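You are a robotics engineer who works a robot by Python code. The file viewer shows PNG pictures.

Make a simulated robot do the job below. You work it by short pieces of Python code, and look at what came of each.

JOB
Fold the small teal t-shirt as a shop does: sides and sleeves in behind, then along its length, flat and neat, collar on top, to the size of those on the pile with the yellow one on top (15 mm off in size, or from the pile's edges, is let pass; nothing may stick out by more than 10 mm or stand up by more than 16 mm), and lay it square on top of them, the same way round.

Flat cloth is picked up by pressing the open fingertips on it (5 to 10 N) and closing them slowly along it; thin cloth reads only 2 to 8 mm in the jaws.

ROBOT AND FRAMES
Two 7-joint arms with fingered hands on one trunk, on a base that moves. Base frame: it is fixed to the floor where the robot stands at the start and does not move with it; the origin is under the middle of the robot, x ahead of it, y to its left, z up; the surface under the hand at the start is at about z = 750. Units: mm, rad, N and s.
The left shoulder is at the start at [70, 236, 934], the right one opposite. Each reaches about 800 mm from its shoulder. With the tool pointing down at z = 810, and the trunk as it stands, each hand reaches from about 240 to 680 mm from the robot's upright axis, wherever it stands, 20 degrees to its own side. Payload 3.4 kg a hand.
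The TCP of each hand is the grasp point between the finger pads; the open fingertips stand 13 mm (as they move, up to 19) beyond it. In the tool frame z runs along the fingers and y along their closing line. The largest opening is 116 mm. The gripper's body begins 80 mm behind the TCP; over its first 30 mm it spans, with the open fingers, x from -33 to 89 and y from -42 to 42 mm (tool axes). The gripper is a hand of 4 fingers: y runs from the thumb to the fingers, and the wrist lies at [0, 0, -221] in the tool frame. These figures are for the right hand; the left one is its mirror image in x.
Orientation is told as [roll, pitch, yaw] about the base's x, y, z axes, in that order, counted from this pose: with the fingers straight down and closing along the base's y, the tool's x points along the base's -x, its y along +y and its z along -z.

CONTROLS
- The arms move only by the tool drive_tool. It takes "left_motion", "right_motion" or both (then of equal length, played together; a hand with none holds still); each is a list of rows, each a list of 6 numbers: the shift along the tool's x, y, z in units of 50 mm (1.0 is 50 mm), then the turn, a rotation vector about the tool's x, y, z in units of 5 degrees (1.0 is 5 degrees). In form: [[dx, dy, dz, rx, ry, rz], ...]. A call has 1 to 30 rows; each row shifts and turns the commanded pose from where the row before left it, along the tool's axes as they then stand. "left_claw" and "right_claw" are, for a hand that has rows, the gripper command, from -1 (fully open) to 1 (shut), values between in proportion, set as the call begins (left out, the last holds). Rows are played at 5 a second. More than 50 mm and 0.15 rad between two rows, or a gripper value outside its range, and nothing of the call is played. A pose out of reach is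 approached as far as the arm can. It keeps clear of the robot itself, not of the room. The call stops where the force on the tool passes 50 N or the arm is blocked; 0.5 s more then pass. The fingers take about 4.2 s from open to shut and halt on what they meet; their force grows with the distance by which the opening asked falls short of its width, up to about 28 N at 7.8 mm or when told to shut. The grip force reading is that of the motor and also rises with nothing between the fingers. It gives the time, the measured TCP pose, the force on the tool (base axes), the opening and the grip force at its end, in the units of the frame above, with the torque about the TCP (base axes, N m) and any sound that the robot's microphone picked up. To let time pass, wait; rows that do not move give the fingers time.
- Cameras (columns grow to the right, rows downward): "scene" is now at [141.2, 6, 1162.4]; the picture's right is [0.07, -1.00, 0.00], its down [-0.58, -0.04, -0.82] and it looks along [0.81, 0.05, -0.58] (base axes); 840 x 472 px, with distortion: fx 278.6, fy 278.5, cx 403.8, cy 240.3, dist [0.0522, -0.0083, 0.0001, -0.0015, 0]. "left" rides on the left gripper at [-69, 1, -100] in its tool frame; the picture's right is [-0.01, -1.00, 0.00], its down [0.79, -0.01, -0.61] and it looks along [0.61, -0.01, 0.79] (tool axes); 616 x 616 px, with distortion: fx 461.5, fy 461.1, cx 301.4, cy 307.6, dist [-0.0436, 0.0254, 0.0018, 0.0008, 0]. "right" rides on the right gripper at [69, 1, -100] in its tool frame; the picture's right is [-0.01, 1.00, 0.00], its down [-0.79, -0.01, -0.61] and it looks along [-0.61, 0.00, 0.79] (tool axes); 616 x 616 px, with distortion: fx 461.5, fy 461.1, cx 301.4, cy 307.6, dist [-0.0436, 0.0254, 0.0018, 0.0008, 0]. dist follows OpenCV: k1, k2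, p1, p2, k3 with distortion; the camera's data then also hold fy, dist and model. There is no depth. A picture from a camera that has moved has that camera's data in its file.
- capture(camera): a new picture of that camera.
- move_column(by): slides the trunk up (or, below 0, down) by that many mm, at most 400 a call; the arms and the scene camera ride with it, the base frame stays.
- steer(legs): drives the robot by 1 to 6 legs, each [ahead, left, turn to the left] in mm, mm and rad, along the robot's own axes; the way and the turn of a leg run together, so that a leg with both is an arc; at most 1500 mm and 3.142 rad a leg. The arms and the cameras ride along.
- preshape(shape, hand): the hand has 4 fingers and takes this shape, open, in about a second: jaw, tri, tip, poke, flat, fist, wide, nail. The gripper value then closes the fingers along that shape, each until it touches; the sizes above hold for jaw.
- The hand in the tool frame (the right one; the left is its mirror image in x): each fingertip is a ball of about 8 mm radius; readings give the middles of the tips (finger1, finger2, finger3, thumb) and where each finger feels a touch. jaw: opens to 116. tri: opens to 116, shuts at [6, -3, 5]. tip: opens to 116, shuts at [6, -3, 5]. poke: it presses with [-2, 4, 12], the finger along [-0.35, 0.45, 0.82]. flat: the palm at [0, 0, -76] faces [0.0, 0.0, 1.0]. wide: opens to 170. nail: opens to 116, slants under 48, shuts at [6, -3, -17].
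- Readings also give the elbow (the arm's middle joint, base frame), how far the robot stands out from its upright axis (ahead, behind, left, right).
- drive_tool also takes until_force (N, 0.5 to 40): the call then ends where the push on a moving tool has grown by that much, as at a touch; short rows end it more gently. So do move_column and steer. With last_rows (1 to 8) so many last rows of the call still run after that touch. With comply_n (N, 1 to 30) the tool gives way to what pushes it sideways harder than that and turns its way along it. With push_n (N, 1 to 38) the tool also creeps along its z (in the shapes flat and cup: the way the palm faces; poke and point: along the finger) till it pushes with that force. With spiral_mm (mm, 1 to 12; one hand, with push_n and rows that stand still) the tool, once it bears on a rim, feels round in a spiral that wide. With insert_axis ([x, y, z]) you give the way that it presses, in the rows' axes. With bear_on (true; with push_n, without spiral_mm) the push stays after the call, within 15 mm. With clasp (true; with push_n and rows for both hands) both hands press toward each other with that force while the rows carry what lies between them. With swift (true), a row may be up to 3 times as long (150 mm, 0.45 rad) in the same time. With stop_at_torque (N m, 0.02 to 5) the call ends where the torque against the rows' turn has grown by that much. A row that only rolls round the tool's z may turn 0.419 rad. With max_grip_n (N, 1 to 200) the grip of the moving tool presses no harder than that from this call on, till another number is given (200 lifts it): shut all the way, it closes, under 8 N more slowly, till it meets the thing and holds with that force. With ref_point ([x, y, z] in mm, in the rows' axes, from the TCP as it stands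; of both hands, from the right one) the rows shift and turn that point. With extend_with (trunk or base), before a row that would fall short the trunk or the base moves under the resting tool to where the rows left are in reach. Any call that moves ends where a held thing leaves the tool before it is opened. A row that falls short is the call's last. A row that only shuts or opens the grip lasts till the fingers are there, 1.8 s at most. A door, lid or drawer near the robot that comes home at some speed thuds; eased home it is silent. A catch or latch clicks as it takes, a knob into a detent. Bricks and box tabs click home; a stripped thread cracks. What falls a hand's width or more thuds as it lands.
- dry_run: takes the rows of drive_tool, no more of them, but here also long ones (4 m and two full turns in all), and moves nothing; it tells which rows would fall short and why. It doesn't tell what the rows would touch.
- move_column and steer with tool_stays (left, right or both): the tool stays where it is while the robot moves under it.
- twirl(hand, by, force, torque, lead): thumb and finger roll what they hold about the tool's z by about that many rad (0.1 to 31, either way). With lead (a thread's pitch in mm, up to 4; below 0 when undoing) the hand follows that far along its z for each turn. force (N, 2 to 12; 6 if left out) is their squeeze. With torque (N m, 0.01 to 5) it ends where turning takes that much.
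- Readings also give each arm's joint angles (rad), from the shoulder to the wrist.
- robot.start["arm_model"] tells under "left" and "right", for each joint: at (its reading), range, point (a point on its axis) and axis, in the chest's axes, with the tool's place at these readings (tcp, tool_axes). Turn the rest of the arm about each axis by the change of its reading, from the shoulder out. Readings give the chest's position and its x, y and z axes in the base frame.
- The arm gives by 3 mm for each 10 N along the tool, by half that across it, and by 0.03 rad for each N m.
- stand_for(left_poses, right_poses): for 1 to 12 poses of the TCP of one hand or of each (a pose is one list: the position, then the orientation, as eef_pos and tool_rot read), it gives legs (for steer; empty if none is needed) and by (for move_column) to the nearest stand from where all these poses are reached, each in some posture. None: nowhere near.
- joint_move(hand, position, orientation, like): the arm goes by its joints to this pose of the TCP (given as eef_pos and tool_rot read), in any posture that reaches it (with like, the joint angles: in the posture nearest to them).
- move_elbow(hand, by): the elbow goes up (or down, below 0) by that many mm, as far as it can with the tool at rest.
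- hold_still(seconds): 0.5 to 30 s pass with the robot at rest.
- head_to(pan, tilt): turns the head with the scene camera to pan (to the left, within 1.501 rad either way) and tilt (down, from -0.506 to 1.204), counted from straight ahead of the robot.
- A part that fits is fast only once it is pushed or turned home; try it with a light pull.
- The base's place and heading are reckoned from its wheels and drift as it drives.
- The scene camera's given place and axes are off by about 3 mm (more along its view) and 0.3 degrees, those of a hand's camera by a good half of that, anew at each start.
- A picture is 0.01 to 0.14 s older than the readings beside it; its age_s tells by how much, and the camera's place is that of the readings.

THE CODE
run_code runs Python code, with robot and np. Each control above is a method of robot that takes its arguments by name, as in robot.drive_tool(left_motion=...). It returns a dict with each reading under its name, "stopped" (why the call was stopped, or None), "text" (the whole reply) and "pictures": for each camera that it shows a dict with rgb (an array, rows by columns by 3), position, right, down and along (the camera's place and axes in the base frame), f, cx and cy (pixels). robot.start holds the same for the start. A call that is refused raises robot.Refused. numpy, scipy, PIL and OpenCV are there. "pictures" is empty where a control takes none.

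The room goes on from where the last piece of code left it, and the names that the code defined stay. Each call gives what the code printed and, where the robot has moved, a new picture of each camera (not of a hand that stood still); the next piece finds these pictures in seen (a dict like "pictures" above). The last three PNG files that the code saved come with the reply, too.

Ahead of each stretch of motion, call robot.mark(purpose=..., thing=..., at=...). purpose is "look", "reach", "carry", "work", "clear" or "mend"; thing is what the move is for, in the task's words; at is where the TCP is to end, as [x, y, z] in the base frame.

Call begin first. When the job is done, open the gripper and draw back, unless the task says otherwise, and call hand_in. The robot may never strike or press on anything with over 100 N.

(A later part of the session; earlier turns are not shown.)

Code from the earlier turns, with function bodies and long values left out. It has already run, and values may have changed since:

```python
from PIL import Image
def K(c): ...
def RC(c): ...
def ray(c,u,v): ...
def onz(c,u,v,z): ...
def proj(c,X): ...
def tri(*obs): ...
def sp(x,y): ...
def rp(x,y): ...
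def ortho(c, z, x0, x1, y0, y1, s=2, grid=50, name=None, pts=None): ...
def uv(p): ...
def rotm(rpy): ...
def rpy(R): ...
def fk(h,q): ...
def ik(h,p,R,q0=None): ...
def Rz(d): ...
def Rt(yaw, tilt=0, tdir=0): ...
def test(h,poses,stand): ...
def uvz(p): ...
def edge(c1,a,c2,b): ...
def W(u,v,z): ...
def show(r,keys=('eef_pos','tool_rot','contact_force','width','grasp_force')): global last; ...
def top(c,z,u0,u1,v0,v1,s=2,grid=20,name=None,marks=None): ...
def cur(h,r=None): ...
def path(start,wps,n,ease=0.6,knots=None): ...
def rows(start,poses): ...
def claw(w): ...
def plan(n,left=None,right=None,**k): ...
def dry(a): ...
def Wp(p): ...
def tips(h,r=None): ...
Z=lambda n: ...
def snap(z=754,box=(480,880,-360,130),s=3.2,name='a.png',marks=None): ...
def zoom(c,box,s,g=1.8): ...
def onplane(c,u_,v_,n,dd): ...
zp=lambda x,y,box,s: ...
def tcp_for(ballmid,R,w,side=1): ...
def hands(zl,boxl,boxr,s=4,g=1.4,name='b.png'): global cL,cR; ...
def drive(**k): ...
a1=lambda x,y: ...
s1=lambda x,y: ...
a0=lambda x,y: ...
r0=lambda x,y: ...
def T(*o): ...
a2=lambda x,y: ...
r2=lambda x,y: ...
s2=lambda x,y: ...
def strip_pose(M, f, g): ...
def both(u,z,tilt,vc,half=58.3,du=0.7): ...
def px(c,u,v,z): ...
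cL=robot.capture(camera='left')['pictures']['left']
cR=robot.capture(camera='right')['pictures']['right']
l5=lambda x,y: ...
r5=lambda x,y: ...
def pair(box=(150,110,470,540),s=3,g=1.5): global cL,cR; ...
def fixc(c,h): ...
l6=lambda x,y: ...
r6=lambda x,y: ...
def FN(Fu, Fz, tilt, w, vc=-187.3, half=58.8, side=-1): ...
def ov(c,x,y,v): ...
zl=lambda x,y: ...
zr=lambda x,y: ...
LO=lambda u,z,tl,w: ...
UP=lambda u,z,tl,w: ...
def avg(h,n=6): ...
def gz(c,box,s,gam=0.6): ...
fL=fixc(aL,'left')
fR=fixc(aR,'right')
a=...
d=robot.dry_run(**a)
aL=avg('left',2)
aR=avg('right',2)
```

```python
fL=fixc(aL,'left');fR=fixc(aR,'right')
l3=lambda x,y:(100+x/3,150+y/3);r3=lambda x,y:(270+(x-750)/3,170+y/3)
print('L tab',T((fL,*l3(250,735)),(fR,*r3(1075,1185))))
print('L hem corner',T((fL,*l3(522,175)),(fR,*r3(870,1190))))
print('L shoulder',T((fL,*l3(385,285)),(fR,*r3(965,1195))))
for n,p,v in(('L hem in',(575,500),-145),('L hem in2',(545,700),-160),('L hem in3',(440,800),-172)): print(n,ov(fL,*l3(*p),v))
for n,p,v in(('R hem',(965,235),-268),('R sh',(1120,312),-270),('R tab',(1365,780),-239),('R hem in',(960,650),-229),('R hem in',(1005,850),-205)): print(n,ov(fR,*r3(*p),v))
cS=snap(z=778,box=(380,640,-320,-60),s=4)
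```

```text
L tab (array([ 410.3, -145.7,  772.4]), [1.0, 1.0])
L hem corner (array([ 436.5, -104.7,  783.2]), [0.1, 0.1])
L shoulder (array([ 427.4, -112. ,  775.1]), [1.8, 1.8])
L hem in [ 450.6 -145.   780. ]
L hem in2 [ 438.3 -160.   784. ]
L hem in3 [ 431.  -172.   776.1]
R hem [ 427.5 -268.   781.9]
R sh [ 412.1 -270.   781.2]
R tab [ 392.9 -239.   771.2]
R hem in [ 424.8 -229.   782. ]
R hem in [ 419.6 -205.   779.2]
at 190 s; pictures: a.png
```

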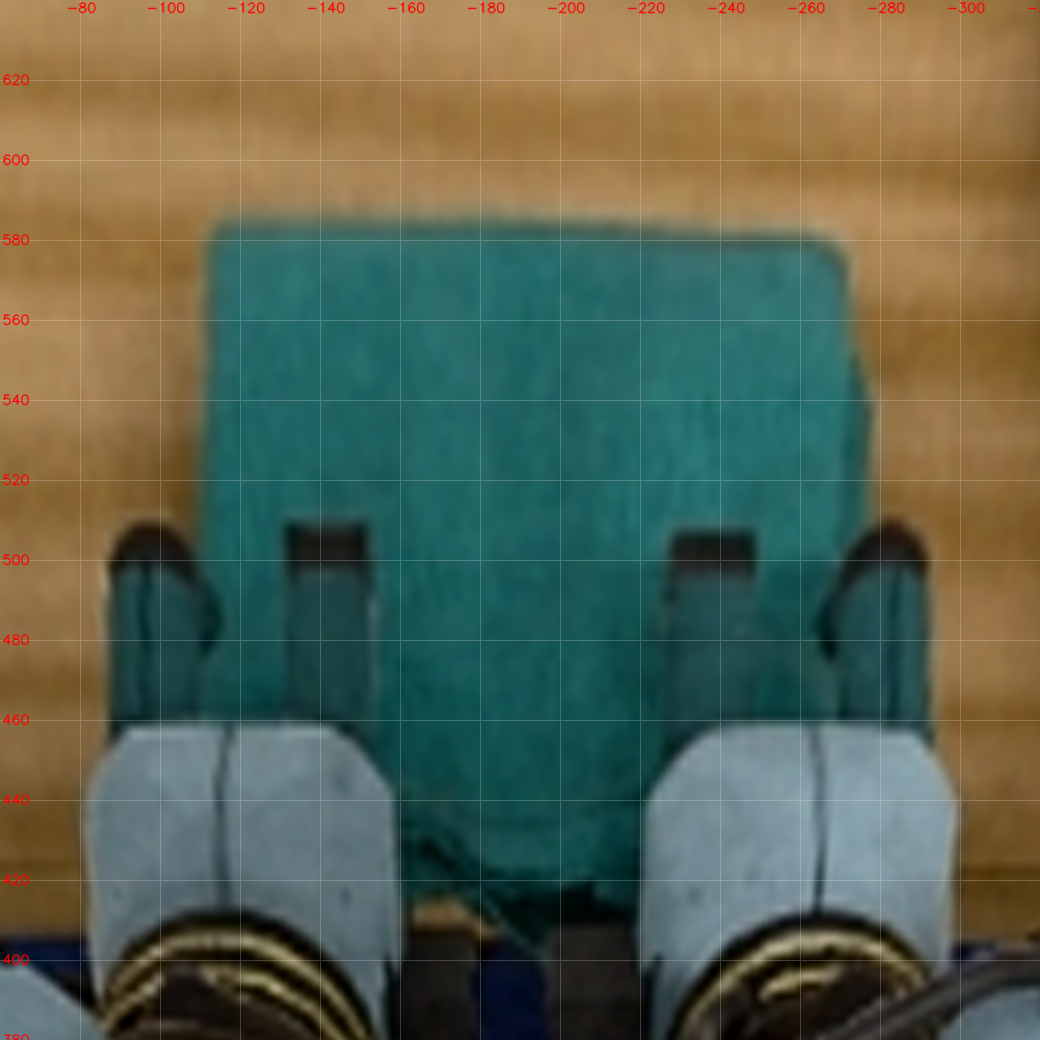

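```python
for a_,b_ in[((575,500),(846,1040)),((575,500),(846,1080)),((570,600),(848,1020)),((545,700),(868,972)),((560,230),(850,1160))]:
    print(a_,b_,T((fL,*l3(*a_)),(fR,*r3(*b_))))
print(uvz(np.array(aL['position'])),uvz(np.array(aR['position'])))
Image.fromarray(np.hstack([gz(aL,(160,130,330,470),4,0.7),gz(aR,(280,400,450,590),7,0.7)[:1330,:][np.r_[0:1330,[1329]*30]]])).save('b.png')
```

```text
(575, 500) (846, 1040) (array([ 442.7, -138.3,  783.9]), [0.6, 0.6])
(575, 500) (846, 1080) (array([ 439.3, -135.2,  785.9]), [0.5, 0.5])
(570, 600) (848, 1020) (array([ 440.3, -148. ,  784.9]), [0.5, 0.5])
(545, 700) (868, 972) (array([ 438.5, -160.4,  783.2]), [0.6, 0.6])
(560, 230) (850, 1160) (array([ 439.6, -110.1,  784.7]), [0.0, 0.0])
[358.8 -62.1 833.6] [ 360.  -316.2  832.3]
at 190 s; pictures: b.png
```

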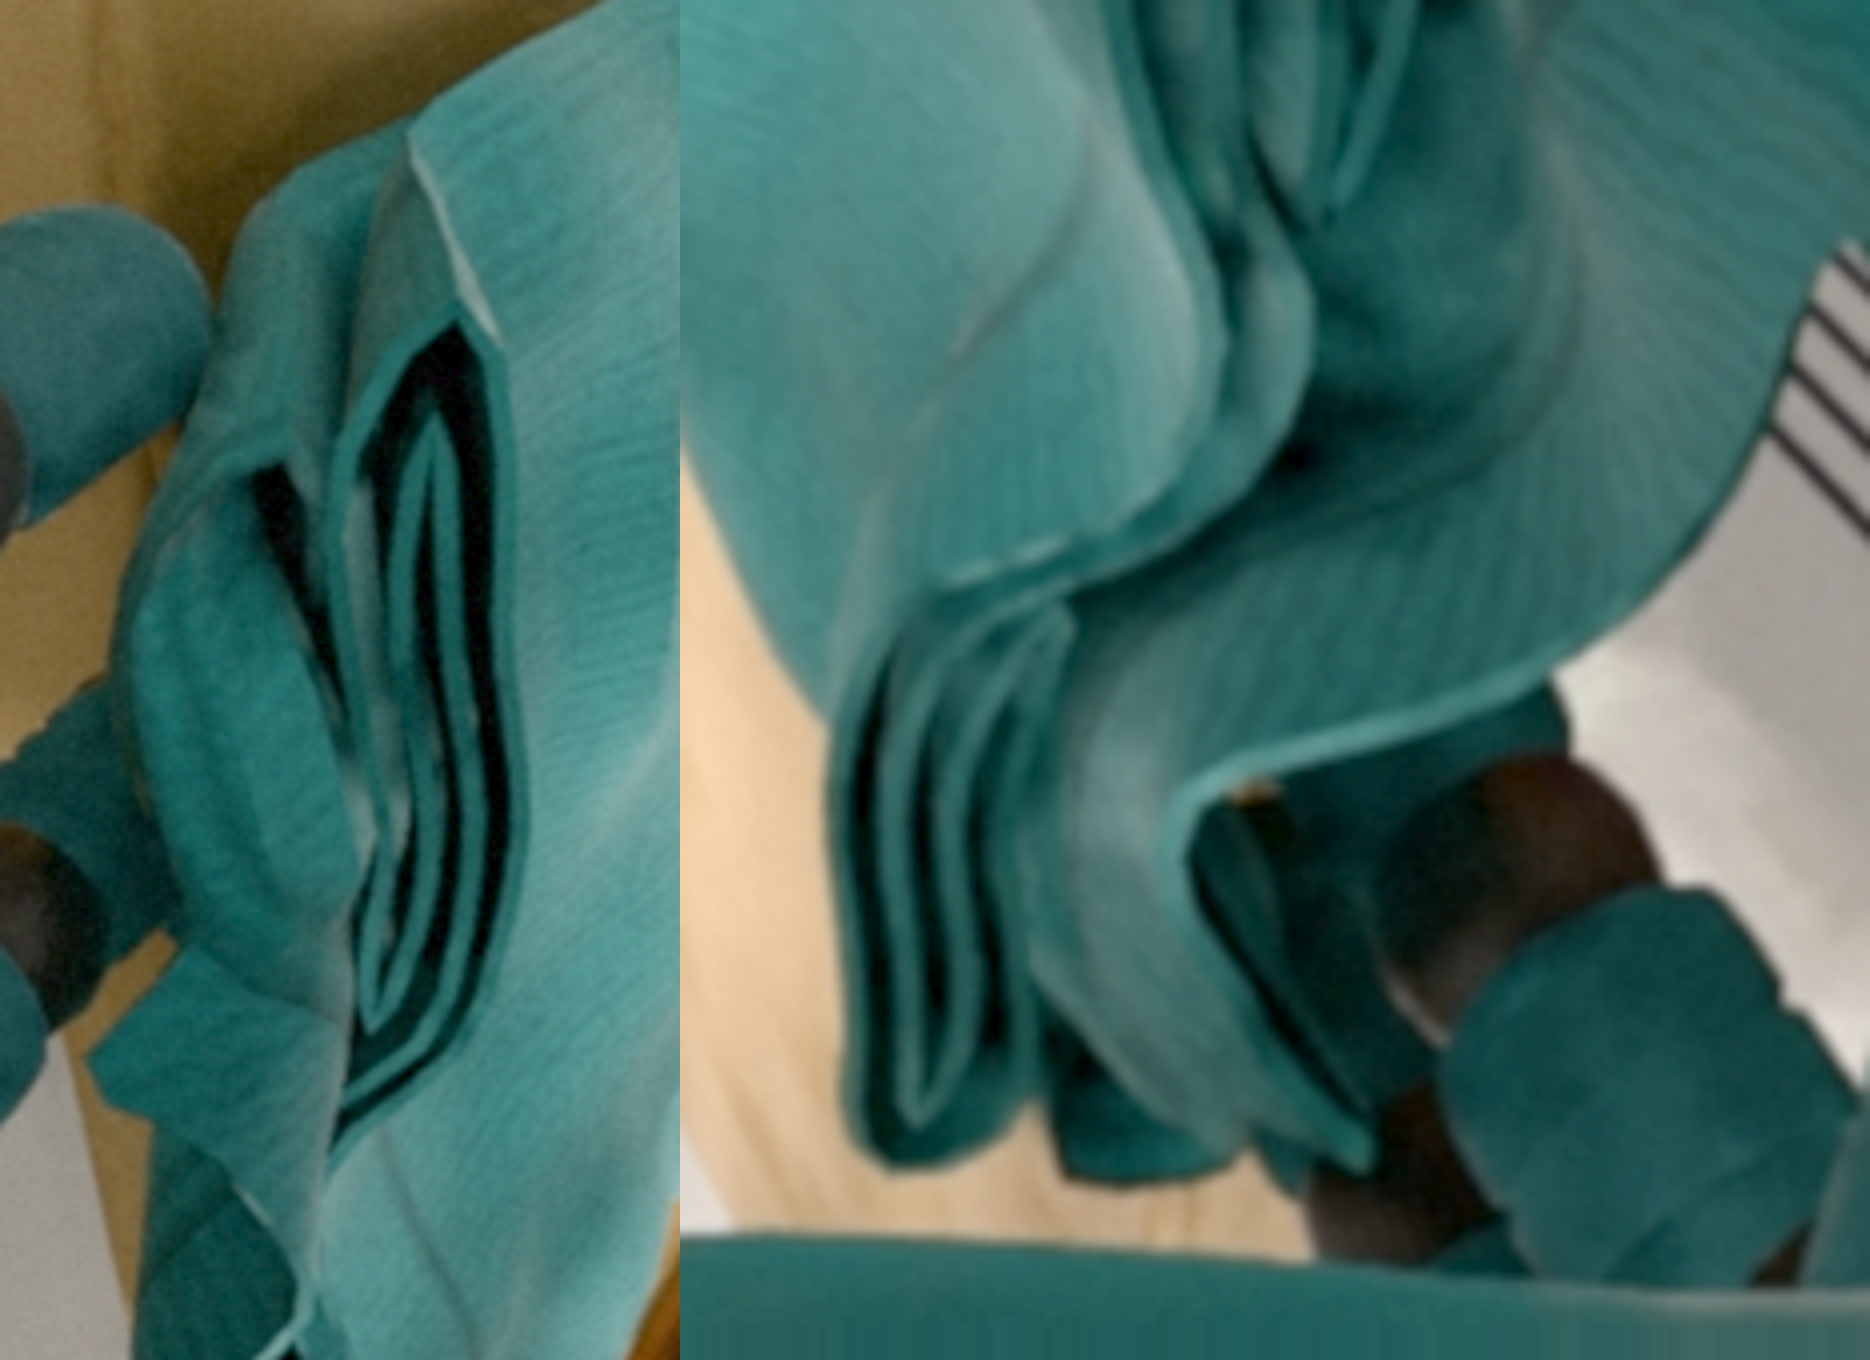

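```python
P=[LO(418,744,59,62),LO(411,718,58.5,92),LO(418,690,58,116),LO(432,680,58,116)]
a=plan(15,left=[p[0] for p in P],knots=[0,0.25,0.58,0.86,1],ease=0.0)
d=robot.dry_run(**a);print(d['text'][:60])
assert 'every row is in reach' in d['text']
robot.mark(purpose='mend',thing='small teal t-shirt',at=Wp(P[-1][0][0]))
r=drive(**a,left_claw=-1);print(tips('left'),tips('right'))
pair(box=(60,60,560,600),s=2,g=1.6)
```

```text
left_motion max step 9 mm 0.002 rad
every row is in reach
left fingertips at the last pose, as n
t 193.5 stopped None base [-5.7, -192.7, 0.18] chest [-3.2, -193.5, 1015.8]
  left uvz [ 462.8 -130.8  738.3] {'tool_rot': [-1.011, -0.002, 1.743], 'contact_force': [0.3, -0.6, 0.8], 'width': 115.6, 'grasp_force': 0.1}
  right uvz [ 445.2 -248.2  781.1] {'tool_rot': [-1.028, 0.002, 1.747], 'contact_force': [0.2, 0.3, -1.1], 'width': 42.0, 'grasp_force': 0.1}
[[431.9, -111.0, 679.7], [431.3, -149.7, 679.7], [502.2, -149.6, 791.8], [502.3, -111.4, 791.5]] [[434.5, -266.9, 753.4], [435.0, -228.7, 753.6], [464.7, -228.8, 803.1], [463.6, -267.4, 803.3]]
at 194 s; pictures: scene, left, b.png
```

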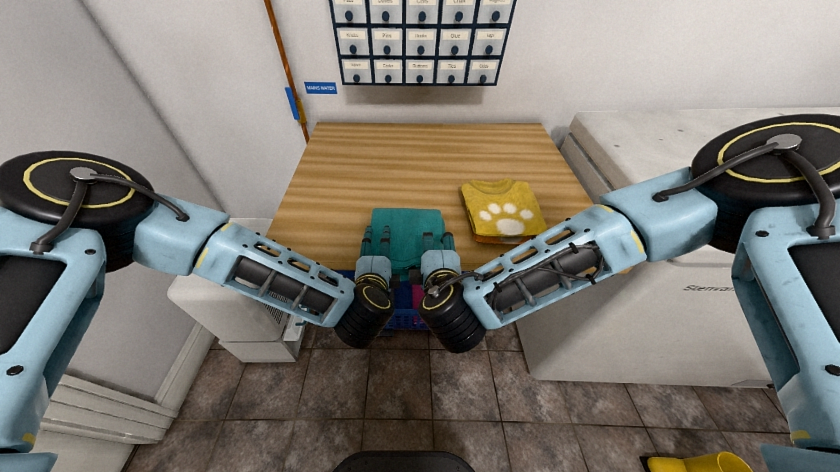

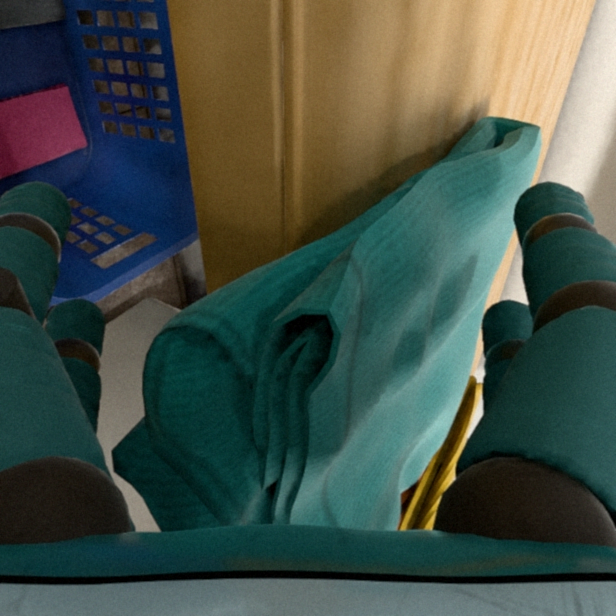

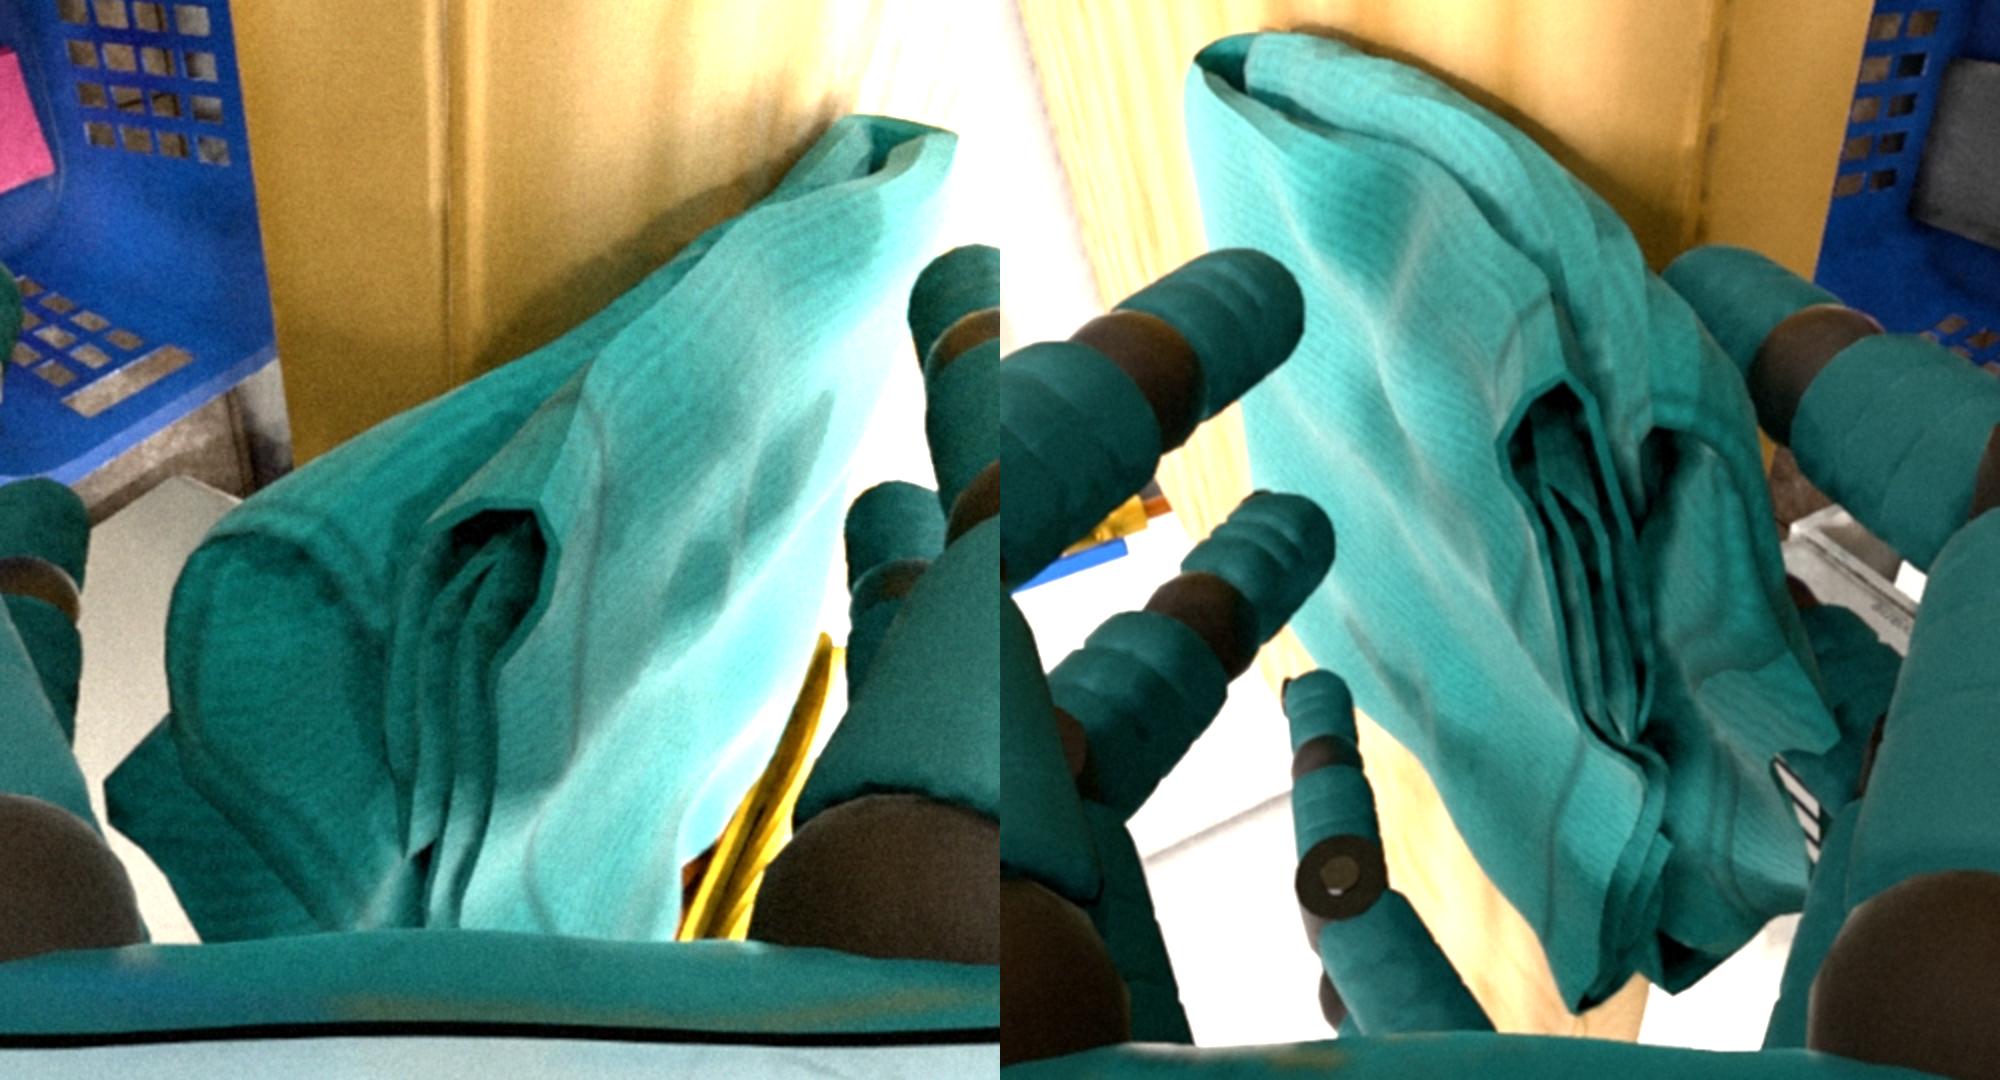

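```python
fL=fixc(cL,'left');fR=fixc(cR,'right')
print('L tab',T((fL,*zl(105,790)),(fR,*zr(1800,915))),ov(fL,*zl(105,790),-145))
print('L hem',T((fL,*zl(540,500)),(fR,*zr(1580,1012))))
print('L sh',T((fL,*zl(270,515)),(fR,*zr(1672,993))))
# lower inner finger of the left hand: ring and knuckle
for n,p in(('ring',(25,595)),('mid link',(45,690))): print(n,ov(fL,*zl(*p),-149.7))
```

```text
L tab (array([ 406.9, -142.4,  732.1]), [0.8, 0.8]) [ 407.1 -145.   729.8]
L hem (array([ 427.6, -104. ,  768.1]), [0.0, 0.0])
L sh (array([ 418.9, -107.5,  749.2]), [0.5, 0.5])
ring [ 424.3 -149.7  692. ]
mid link [ 414.7 -149.7  708.5]
at 194 s; pictures: none, as the robot has not moved
```

```python
P=[LO(447,690,58,116),LO(444,703,58,116),LO(435.5,715,58,116)]
a=plan(6,left=[p[0] for p in P],knots=[0,0.38,0.68,1],ease=0.1)
d=robot.dry_run(**a);assert 'every row is in reach' in d['text']
robot.mark(purpose='reach',thing='small teal t-shirt',at=Wp(LO(436,756,59,8)[0][0]))
r=drive(**a);print(tips('left'))
S=[(0.33,434),(0.66,434),(1,434.5)]
P=[LO(u,715+37*s,58+s,116-74*s) for s,u in S]
a=plan(12,left=[p[0] for p in P],knots=[0]+[s for s,_ in S],ease=0.0)
d=robot.dry_run(**a);assert 'every row is in reach' in d['text']
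r=drive(**a,left_claw=claw(42));print(tips('left'),tips('right'))
aL=avg('left',2);aR=avg('right',2)
Image.fromarray(np.hstack([gz(aL,(100,150,350,560),3,0.7),gz(aR,(270,170,520,580),3,0.7)])).save('b.png')
```

```text
left_motion max step 10 mm 0.001 rad
t 195.2 stopped None base [-5.7, -192.7, 0.18] chest [-3.2, -193.5, 1015.5]
  left uvz [ 466.3 -131.   774.1] {'tool_rot': [-1.011, 0.0, 1.742], 'contact_force': [0.9, -0.6, 0.2], 'width': 115.6, 'grasp_force': 0.0}
  right uvz [ 445.2 -248.1  781.1] {'tool_rot': [-1.028, 0.002, 1.747], 'contact_force': [0.1, 0.2, -1.1], 'width': 42.0, 'grasp_force': 0.0}
[[435.5, -111.3, 715.5], [434.7, -150.0, 715.5], [505.7, -149.7, 827.6], [505.9, -111.5, 827.3]]
left_motion max step 2 mm 0.002 rad
t 198.2 stopped None base [-5.7, -192.7, 0.18] chest [-3.2, -193.5, 1015.5]
  left uvz [ 445.  -130.7  779.3] {'tool_rot': [-1.028, 0.0, 1.751], 'contact_force': [1.4, -0.6, 0.4], 'width': 41.8, 'grasp_force': 0.0}
  right uvz [ 445.2 -248.2  781.1] {'tool_rot': [-1.028, 0.002, 1.747], 'contact_force': [0.1, 0.0, -1.2], 'width': 42.0, 'grasp_force': 0.0}
[[433.9, -111.3, 751.2], [433.9, -149.2, 751.7], [462.7, -149.6, 800.9], [464.5, -112.9, 801.3]] [[434.5, -266.9, 753.4], [435.0, -228.7, 753.6], [464.7, -228.8, 803.1], [463.6, -267.4, 803.3]]
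at 198 s; pictures: scene, left, b.png
```

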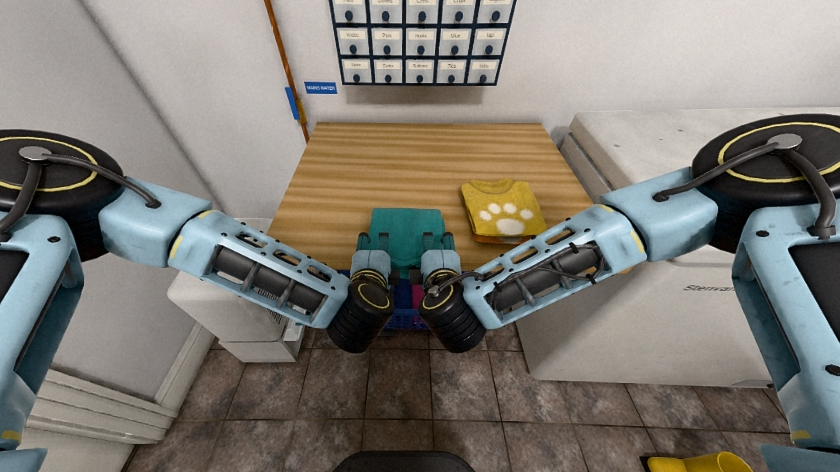

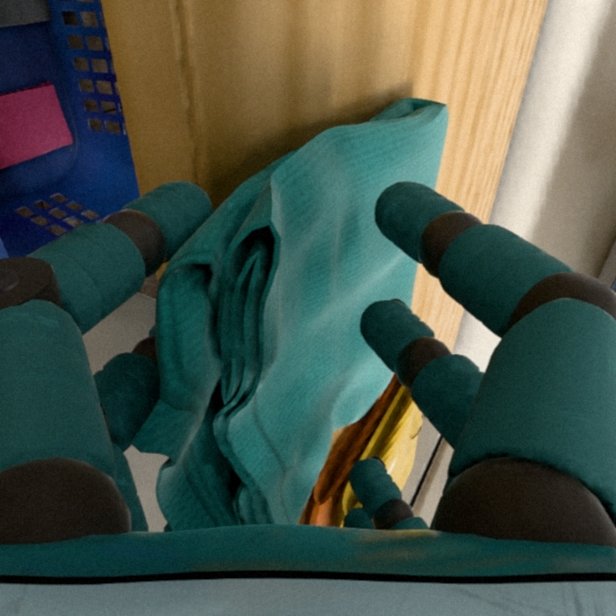

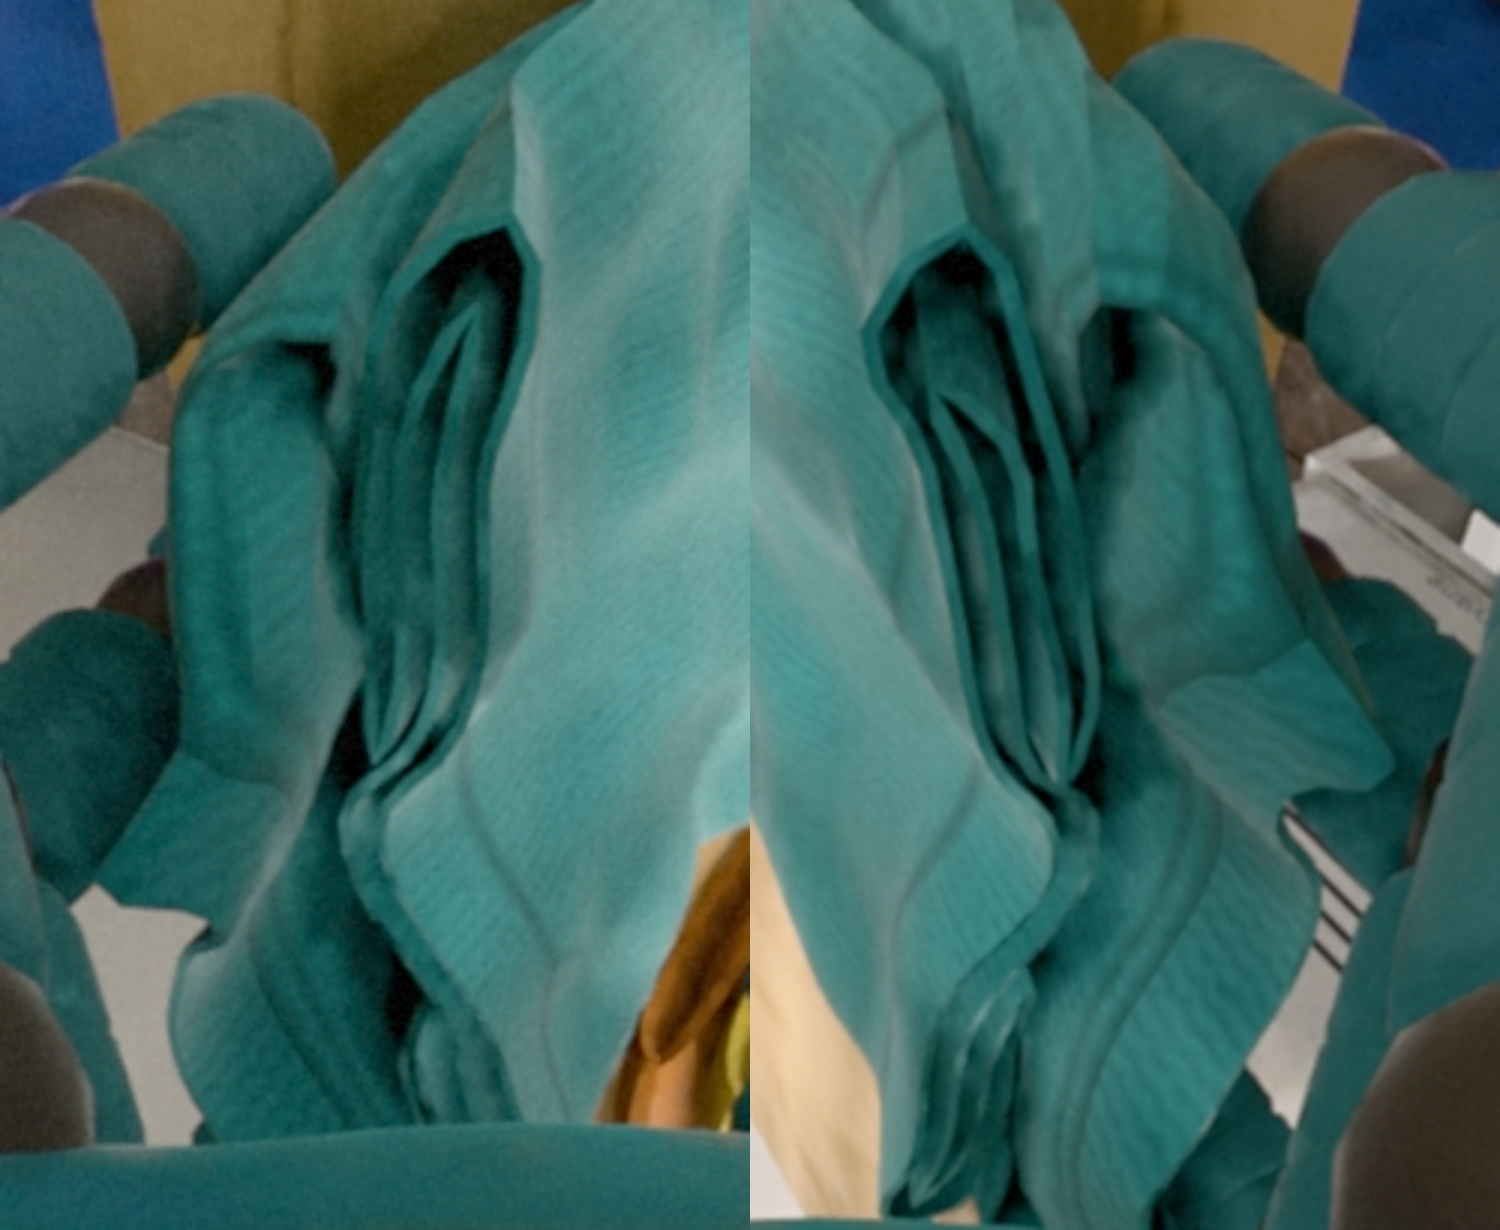

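```python
P=[LO(436,757,59,24),LO(438,761.5,59,8)]
print(P[-1][0][0])
a=plan(7,left=[p[0] for p in P],right=[p[1] for p in P],knots=[0,0.52,1],ease=0.0)
for h in a: a[h]=list(a[h])+Z(3)
d=robot.dry_run(**a);assert 'every row is in reach' in d['text']
r=drive(**a,left_claw=1,right_claw=1);print(tips('left'),tips('right'))
aL=avg('left',2);aR=avg('right',2)
Image.fromarray(np.hstack([gz(aL,(100,130,400,560),3,0.7),gz(aR,(220,150,520,580),3,0.7)])).save('b.png')
cS=snap(z=772,box=(380,640,-320,-60),s=3)
```

```text
(np.float64(439.8946203954101), -130.7, np.float64(774.3611979829756))
left_motion max step 1 mm 0.002 rad
right_motion max step 2 mm 0.001 rad
t 200.8 stopped None base [-5.7, -192.7, 0.18] chest [-3.2, -193.5, 1015.5]
  left uvz [ 440.1 -130.9  774. ] {'tool_rot': [-1.035, 0.0, 1.742], 'contact_force': [1.2, -0.6, 0.9], 'width': 0.0, 'grasp_force': 27.9}
  right uvz [ 440.2 -248.2  774.4] {'tool_rot': [-1.028, 0.0, 1.745], 'contact_force': [0.6, 0.2, -1.1], 'width': 0.0, 'grasp_force': 27.7}
[[439.7, -112.0, 762.6], [441.5, -151.1, 764.6], [450.6, -150.2, 780.1], [449.1, -112.6, 778.1]] [[440.9, -266.9, 764.6], [441.3, -229.2, 764.6], [450.9, -229.0, 780.5], [449.2, -267.2, 779.3]]
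at 201 s; pictures: scene, right, left, b.png, a.png
```

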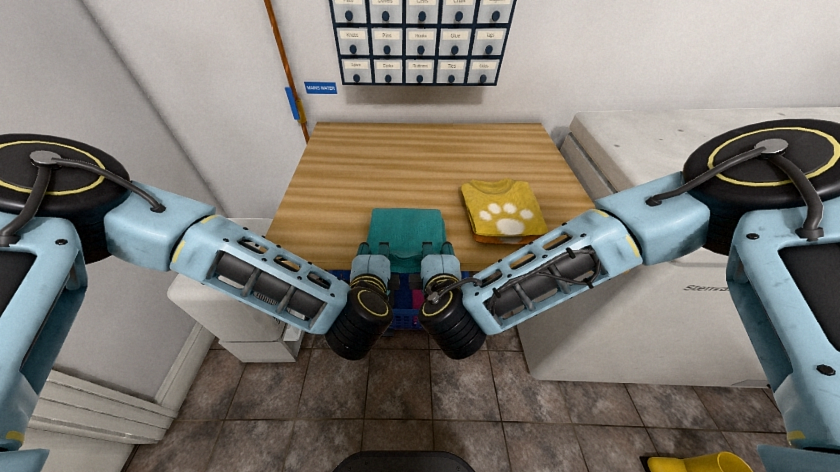

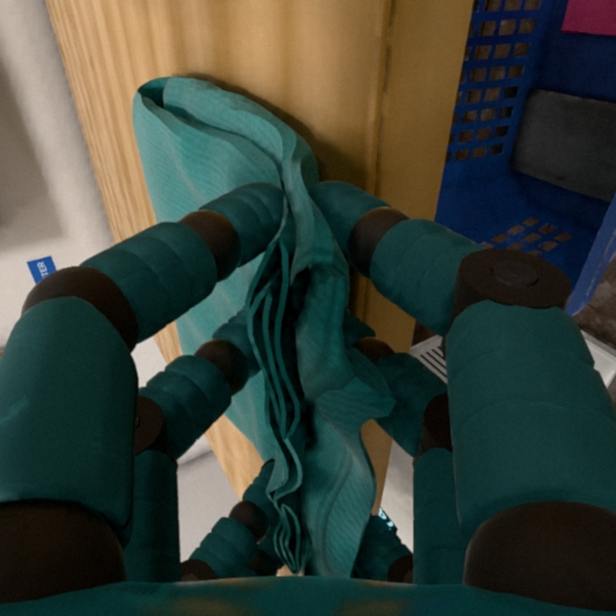

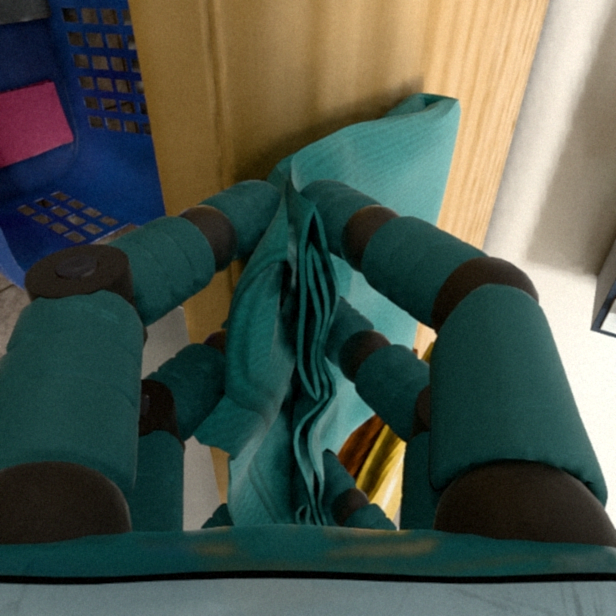

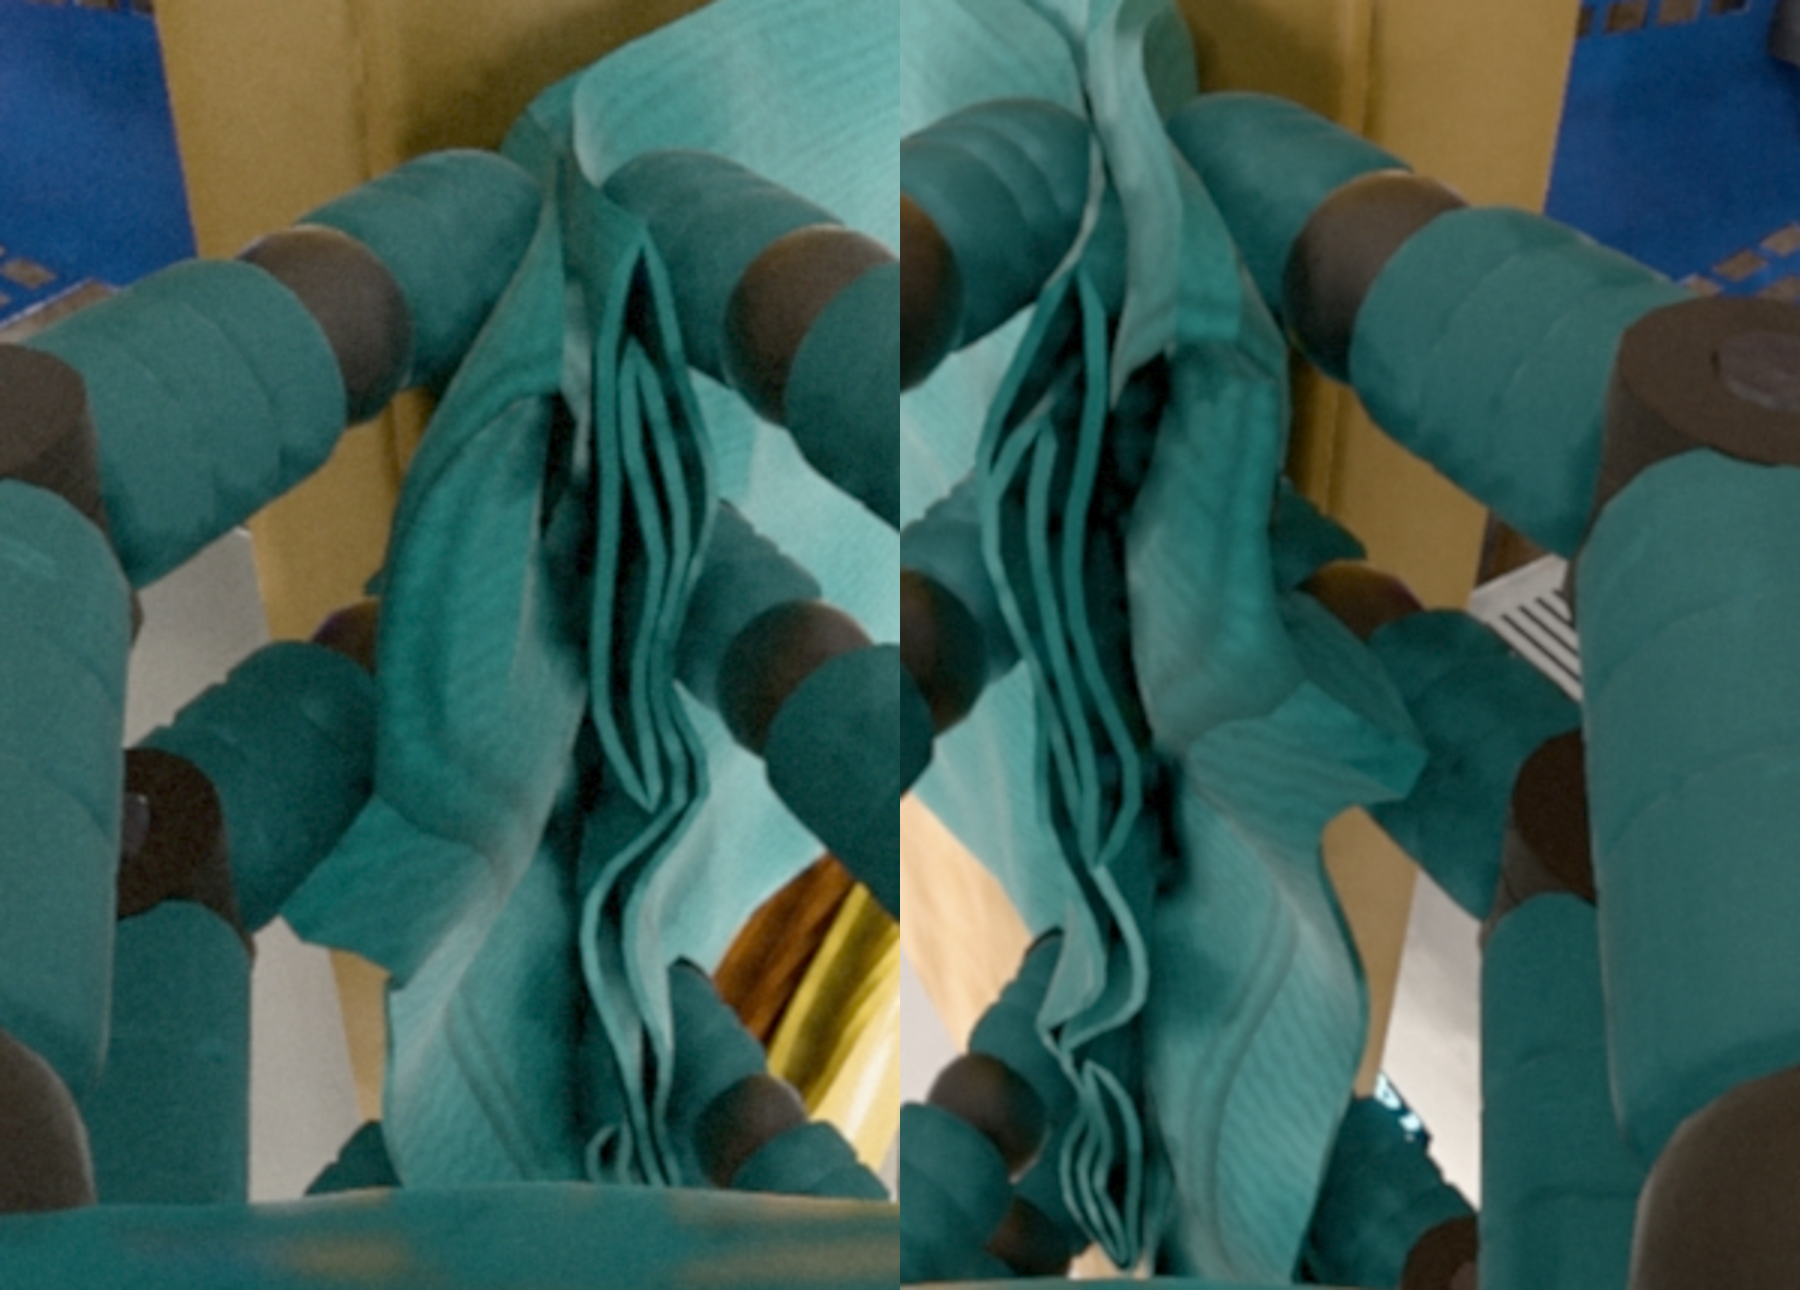

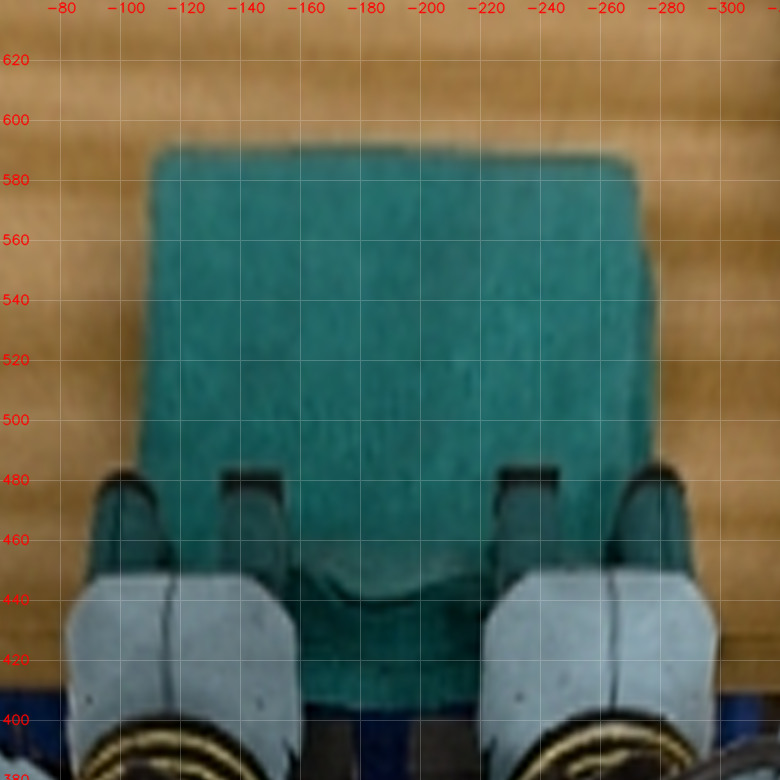

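```python
def test2(h,poses,stand,q=None):
    u0,v0,hd,dz=stand;q=last[h+'_joint angles'] if q is None else q
    for n,p,R in poses:
        pc=Rz(-hd)@(np.array(p,float)-[u0+5,v0,934+dz]);q,e,mg=ik(h,pc,Rz(-hd)@R,q)
        print('  ',h,n,'err %.1f margin %.2f'%(e,mg),q.round(2),'elbow',fk(h,q)[2][3].round())
    return q
q0={}
for i,h in enumerate(('left','right')):
    q0[h]=test2(h,[(str(t),*both(u,z,t,-189.5,58.8,0)[i]) for u,z,t in[(452,815,45),(478,880,22),(495,935,5),(497,960,0)]],(-39,-189,0,80))
for u0,dz in[(215,80),(245,80),(245,130)]:
    print(u0,dz)
    for i,h in enumerate(('left','right')):
        test2(h,[(str((u,z,t)),*both(u,z,t,-413,58.8,0)[i]) for u,z,t in[(497,960,0),(503,930,-5),(560,890,-18),(640,805,-35),(700,835,-30)]],(u0,-413,0,dz),q0[h])
```

```text
left 45 err 0.0 margin 0.34 [ 1.83  0.51 -1.96  2.18 -2.32  1.36  1.84] elbow [313. 346.  56.]
   left 22 err 0.0 margin 0.62 [ 1.92  0.48 -1.74  1.78 -1.64  1.39  1.3 ] elbow [309. 338.  83.]
   left 5 err 0.0 margin 0.46 [ 2.05  0.29 -1.84  1.28 -1.16  1.55  0.94] elbow [310. 287. 120.]
   left 0 err 0.0 margin 0.38 [ 2.11  0.19 -1.92  1.09 -1.    1.63  0.82] elbow [307. 262. 133.]
   right 45 err 0.0 margin 0.34 [ 1.71  0.55 -1.85  2.18  0.77 -1.44 -1.37] elbow [ 314. -355.   28.]
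   right 22 err 0.0 margin 0.59 [ 1.89  0.49 -1.72  1.78  1.48 -1.41 -1.84] elbow [ 310. -340.   77.]
   right 5 err 0.0 margin 0.43 [ 2.01  0.3  -1.78  1.28  1.92 -1.58 -2.19] elbow [ 313. -290.  111.]
   right 0 err 0.0 margin 0.33 [ 2.06  0.21 -1.82  1.09  2.06 -1.68 -2.3 ] elbow [ 312. -266.  122.]
215 80
   left (497, 960, 0) err 0.0 margin 0.34 [ 2.33  0.58 -1.65  2.17 -0.85  1.51  1.54] elbow [245. 362. 168.]
   left (503, 930, -5) err 0.0 margin 0.36 [ 2.25  0.57 -1.71  2.16 -0.88  1.48  1.5 ] elbow [261. 361. 151.]
   left (560, 890, -18) err 0.0 margin 0.48 [ 2.08  0.49 -1.85  1.85 -0.84  1.53  1.24] elbow [293. 339. 118.]
   left (640, 805, -35) err 0.0 margin 0.30 [ 1.77  0.21 -2.    1.18 -0.76  1.71  0.84] elbow [337. 268.  44.]
   left (700, 835, -30) err 0.0 margin 0.19 [ 1.79  0.05 -2.05  0.82 -0.76  1.82  0.68] elbow [338. 225.  49.]
   right (497, 960, 0) err 0.0 margin 0.34 [ 2.24  0.58 -1.57  2.17  2.24 -1.56 -1.56] elbow [ 259. -363.  152.]
   right (503, 930, -5) err 0.0 margin 0.36 [ 2.14  0.58 -1.62  2.16  2.21 -1.54 -1.59] elbow [ 273. -362.  132.]
   right (560, 890, -18) err 0.0 margin 0.41 [ 1.97  0.51 -1.74  1.85  2.22 -1.6  -1.85] elbow [ 302. -344.   95.]
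   right (640, 805, -35) err 0.0 margin 0.24 [ 1.69  0.24 -1.86  1.18  2.26 -1.76 -2.25] elbow [ 338. -275.   25.]
   right (700, 835, -30) err 0.0 margin 0.14 [ 1.73  0.08 -1.9   0.81  2.25 -1.86 -2.42] elbow [ 340. -230.   37.]
245 80
   left (497, 960, 0) err 0.0 margin 0.27 [ 2.34  0.59 -1.59  2.25 -0.81  1.5   1.62] elbow [242. 364. 170.]
   left (503, 930, -5) err 0.0 margin 0.27 [ 2.25  0.58 -1.66  2.24 -0.85  1.46  1.59] elbow [258. 363. 153.]
   left (560, 890, -18) err 0.0 margin 0.51 [ 2.09  0.52 -1.82  1.97 -0.84  1.5   1.32] elbow [289. 349. 118.]
   left (640, 805, -35) err 0.0 margin 0.36 [ 1.79  0.29 -1.97  1.37 -0.79  1.65  0.94] elbow [333. 290.  48.]
   left (700, 835, -30) err 0.0 margin 0.27 [ 1.84  0.17 -2.02  1.08 -0.76  1.73  0.8 ] elbow [334. 257.  63.]
   right (497, 960, 0) err 0.0 margin 0.27 [ 2.23  0.58 -1.5   2.25  2.28 -1.56 -1.46] elbow [ 258. -363.  152.]
   right (503, 930, -5) err 0.0 margin 0.27 [ 2.13  0.59 -1.55  2.24  2.23 -1.53 -1.49] elbow [ 273. -364.  131.]
   right (560, 890, -18) err 0.0 margin 0.43 [ 1.97  0.54 -1.7   1.97  2.22 -1.57 -1.76] elbow [ 298. -353.   94.]
   right (640, 805, -35) err 0.0 margin 0.30 [ 1.69  0.32 -1.84  1.37  2.25 -1.71 -2.15] elbow [ 334. -297.   26.]
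   right (700, 835, -30) err 0.0 margin 0.22 [ 1.77  0.2  -1.88  1.08  2.26 -1.79 -2.29] elbow [ 337. -263.   46.]
245 130
   left (497, 960, 0) err 0.0 margin 0.17 [ 2.25  0.58 -1.65  2.34 -0.95  1.4   1.69] elbow [259. 361. 152.]
   left (503, 930, -5) err 0.0 margin 0.19 [ 2.13  0.57 -1.71  2.32 -1.01  1.38  1.65] elbow [276. 361. 128.]
   left (560, 890, -18) err 0.0 margin 0.51 [ 1.93  0.53 -1.82  2.   -0.99  1.45  1.36] elbow [303. 351.  83.]
   left (640, 805, -35) err 0.0 margin 0.40 [ 1.65  0.29 -1.94  1.33 -0.9   1.61  0.93] elbow [337. 288.  12.]
   left (700, 835, -30) err 0.0 margin 0.33 [ 1.72  0.18 -1.98  1.07 -0.87  1.68  0.8 ] elbow [340. 258.  30.]
   right (497, 960, 0) err 0.0 margin 0.17 [ 2.15  0.58 -1.57  2.34  2.14 -1.46 -1.41] elbow [ 272. -362.  135.]
   right (503, 930, -5) err 0.0 margin 0.19 [ 2.04  0.58 -1.63  2.32  2.09 -1.44 -1.45] elbow [ 286. -362.  110.]
   right (560, 890, -18) err 0.0 margin 0.50 [ 1.85  0.54 -1.74  2.    2.1  -1.51 -1.74] elbow [ 307. -354.   65.]
   right (640, 805, -35) err 0.0 margin 0.34 [ 1.58  0.31 -1.83  1.33  2.15 -1.66 -2.17] elbow [ 336. -293.   -5.]
   right (700, 835, -30) err 0.0 margin 0.27 [ 1.65  0.2  -1.85  1.07  2.16 -1.73 -2.31] elbow [ 341. -263.   15.]
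at 201 s; pictures: none, as the robot has not moved
```

```python
P=[both(u,z,t,-189.5,58.8,0) for u,z,t in[(455,815,42),(482,880,18),(497,930,4),(499,958,0)]]
a=plan(18,left=[p[0] for p in P],right=[p[1] for p in P],knots=[0,0.25,0.58,0.84,1],ease=0.5)
d=robot.dry_run(**a);print(d['text'][:60]);assert 'every row is in reach' in d['text']
robot.mark(purpose='carry',thing='small teal t-shirt',at=Wp((640,-355,808)))
r=drive(**a);print(tips('left'),tips('right'))
cS=robot.capture(camera='scene')['pictures']['scene']
Image.fromarray(zoom(cS,(300,90,520,300),5,1.4)).save('a.png')
```

```text
left_motion max step 15 mm 0.088 rad
right_motion max step 15 mm 0.088 rad
every row is in reach
left fingertips at the last pose, as n
t 205.7 stopped None base [-5.7, -192.7, 0.18] chest [-2.4, -193.3, 1014.2]
  left uvz [ 498.7 -129.7  958.4] {'tool_rot': [0.002, 0.005, 1.747], 'contact_force': [0.0, 0.1, -1.5], 'width': 0.0, 'grasp_force': 28.4}
  right uvz [ 498.2 -248.6  958.3] {'tool_rot': [-0.003, -0.003, 1.74], 'contact_force': [-0.4, -0.3, 0.0], 'width': 0.0, 'grasp_force': 28.1}
[[487.0, -110.4, 951.9], [490.2, -149.4, 953.0], [508.0, -148.6, 954.1], [504.7, -110.9, 953.4]] [[488.9, -268.1, 951.8], [488.3, -229.2, 951.2], [507.8, -230.6, 953.3], [505.5, -266.9, 954.8]]
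at 206 s; pictures: scene, right, left, a.png
```

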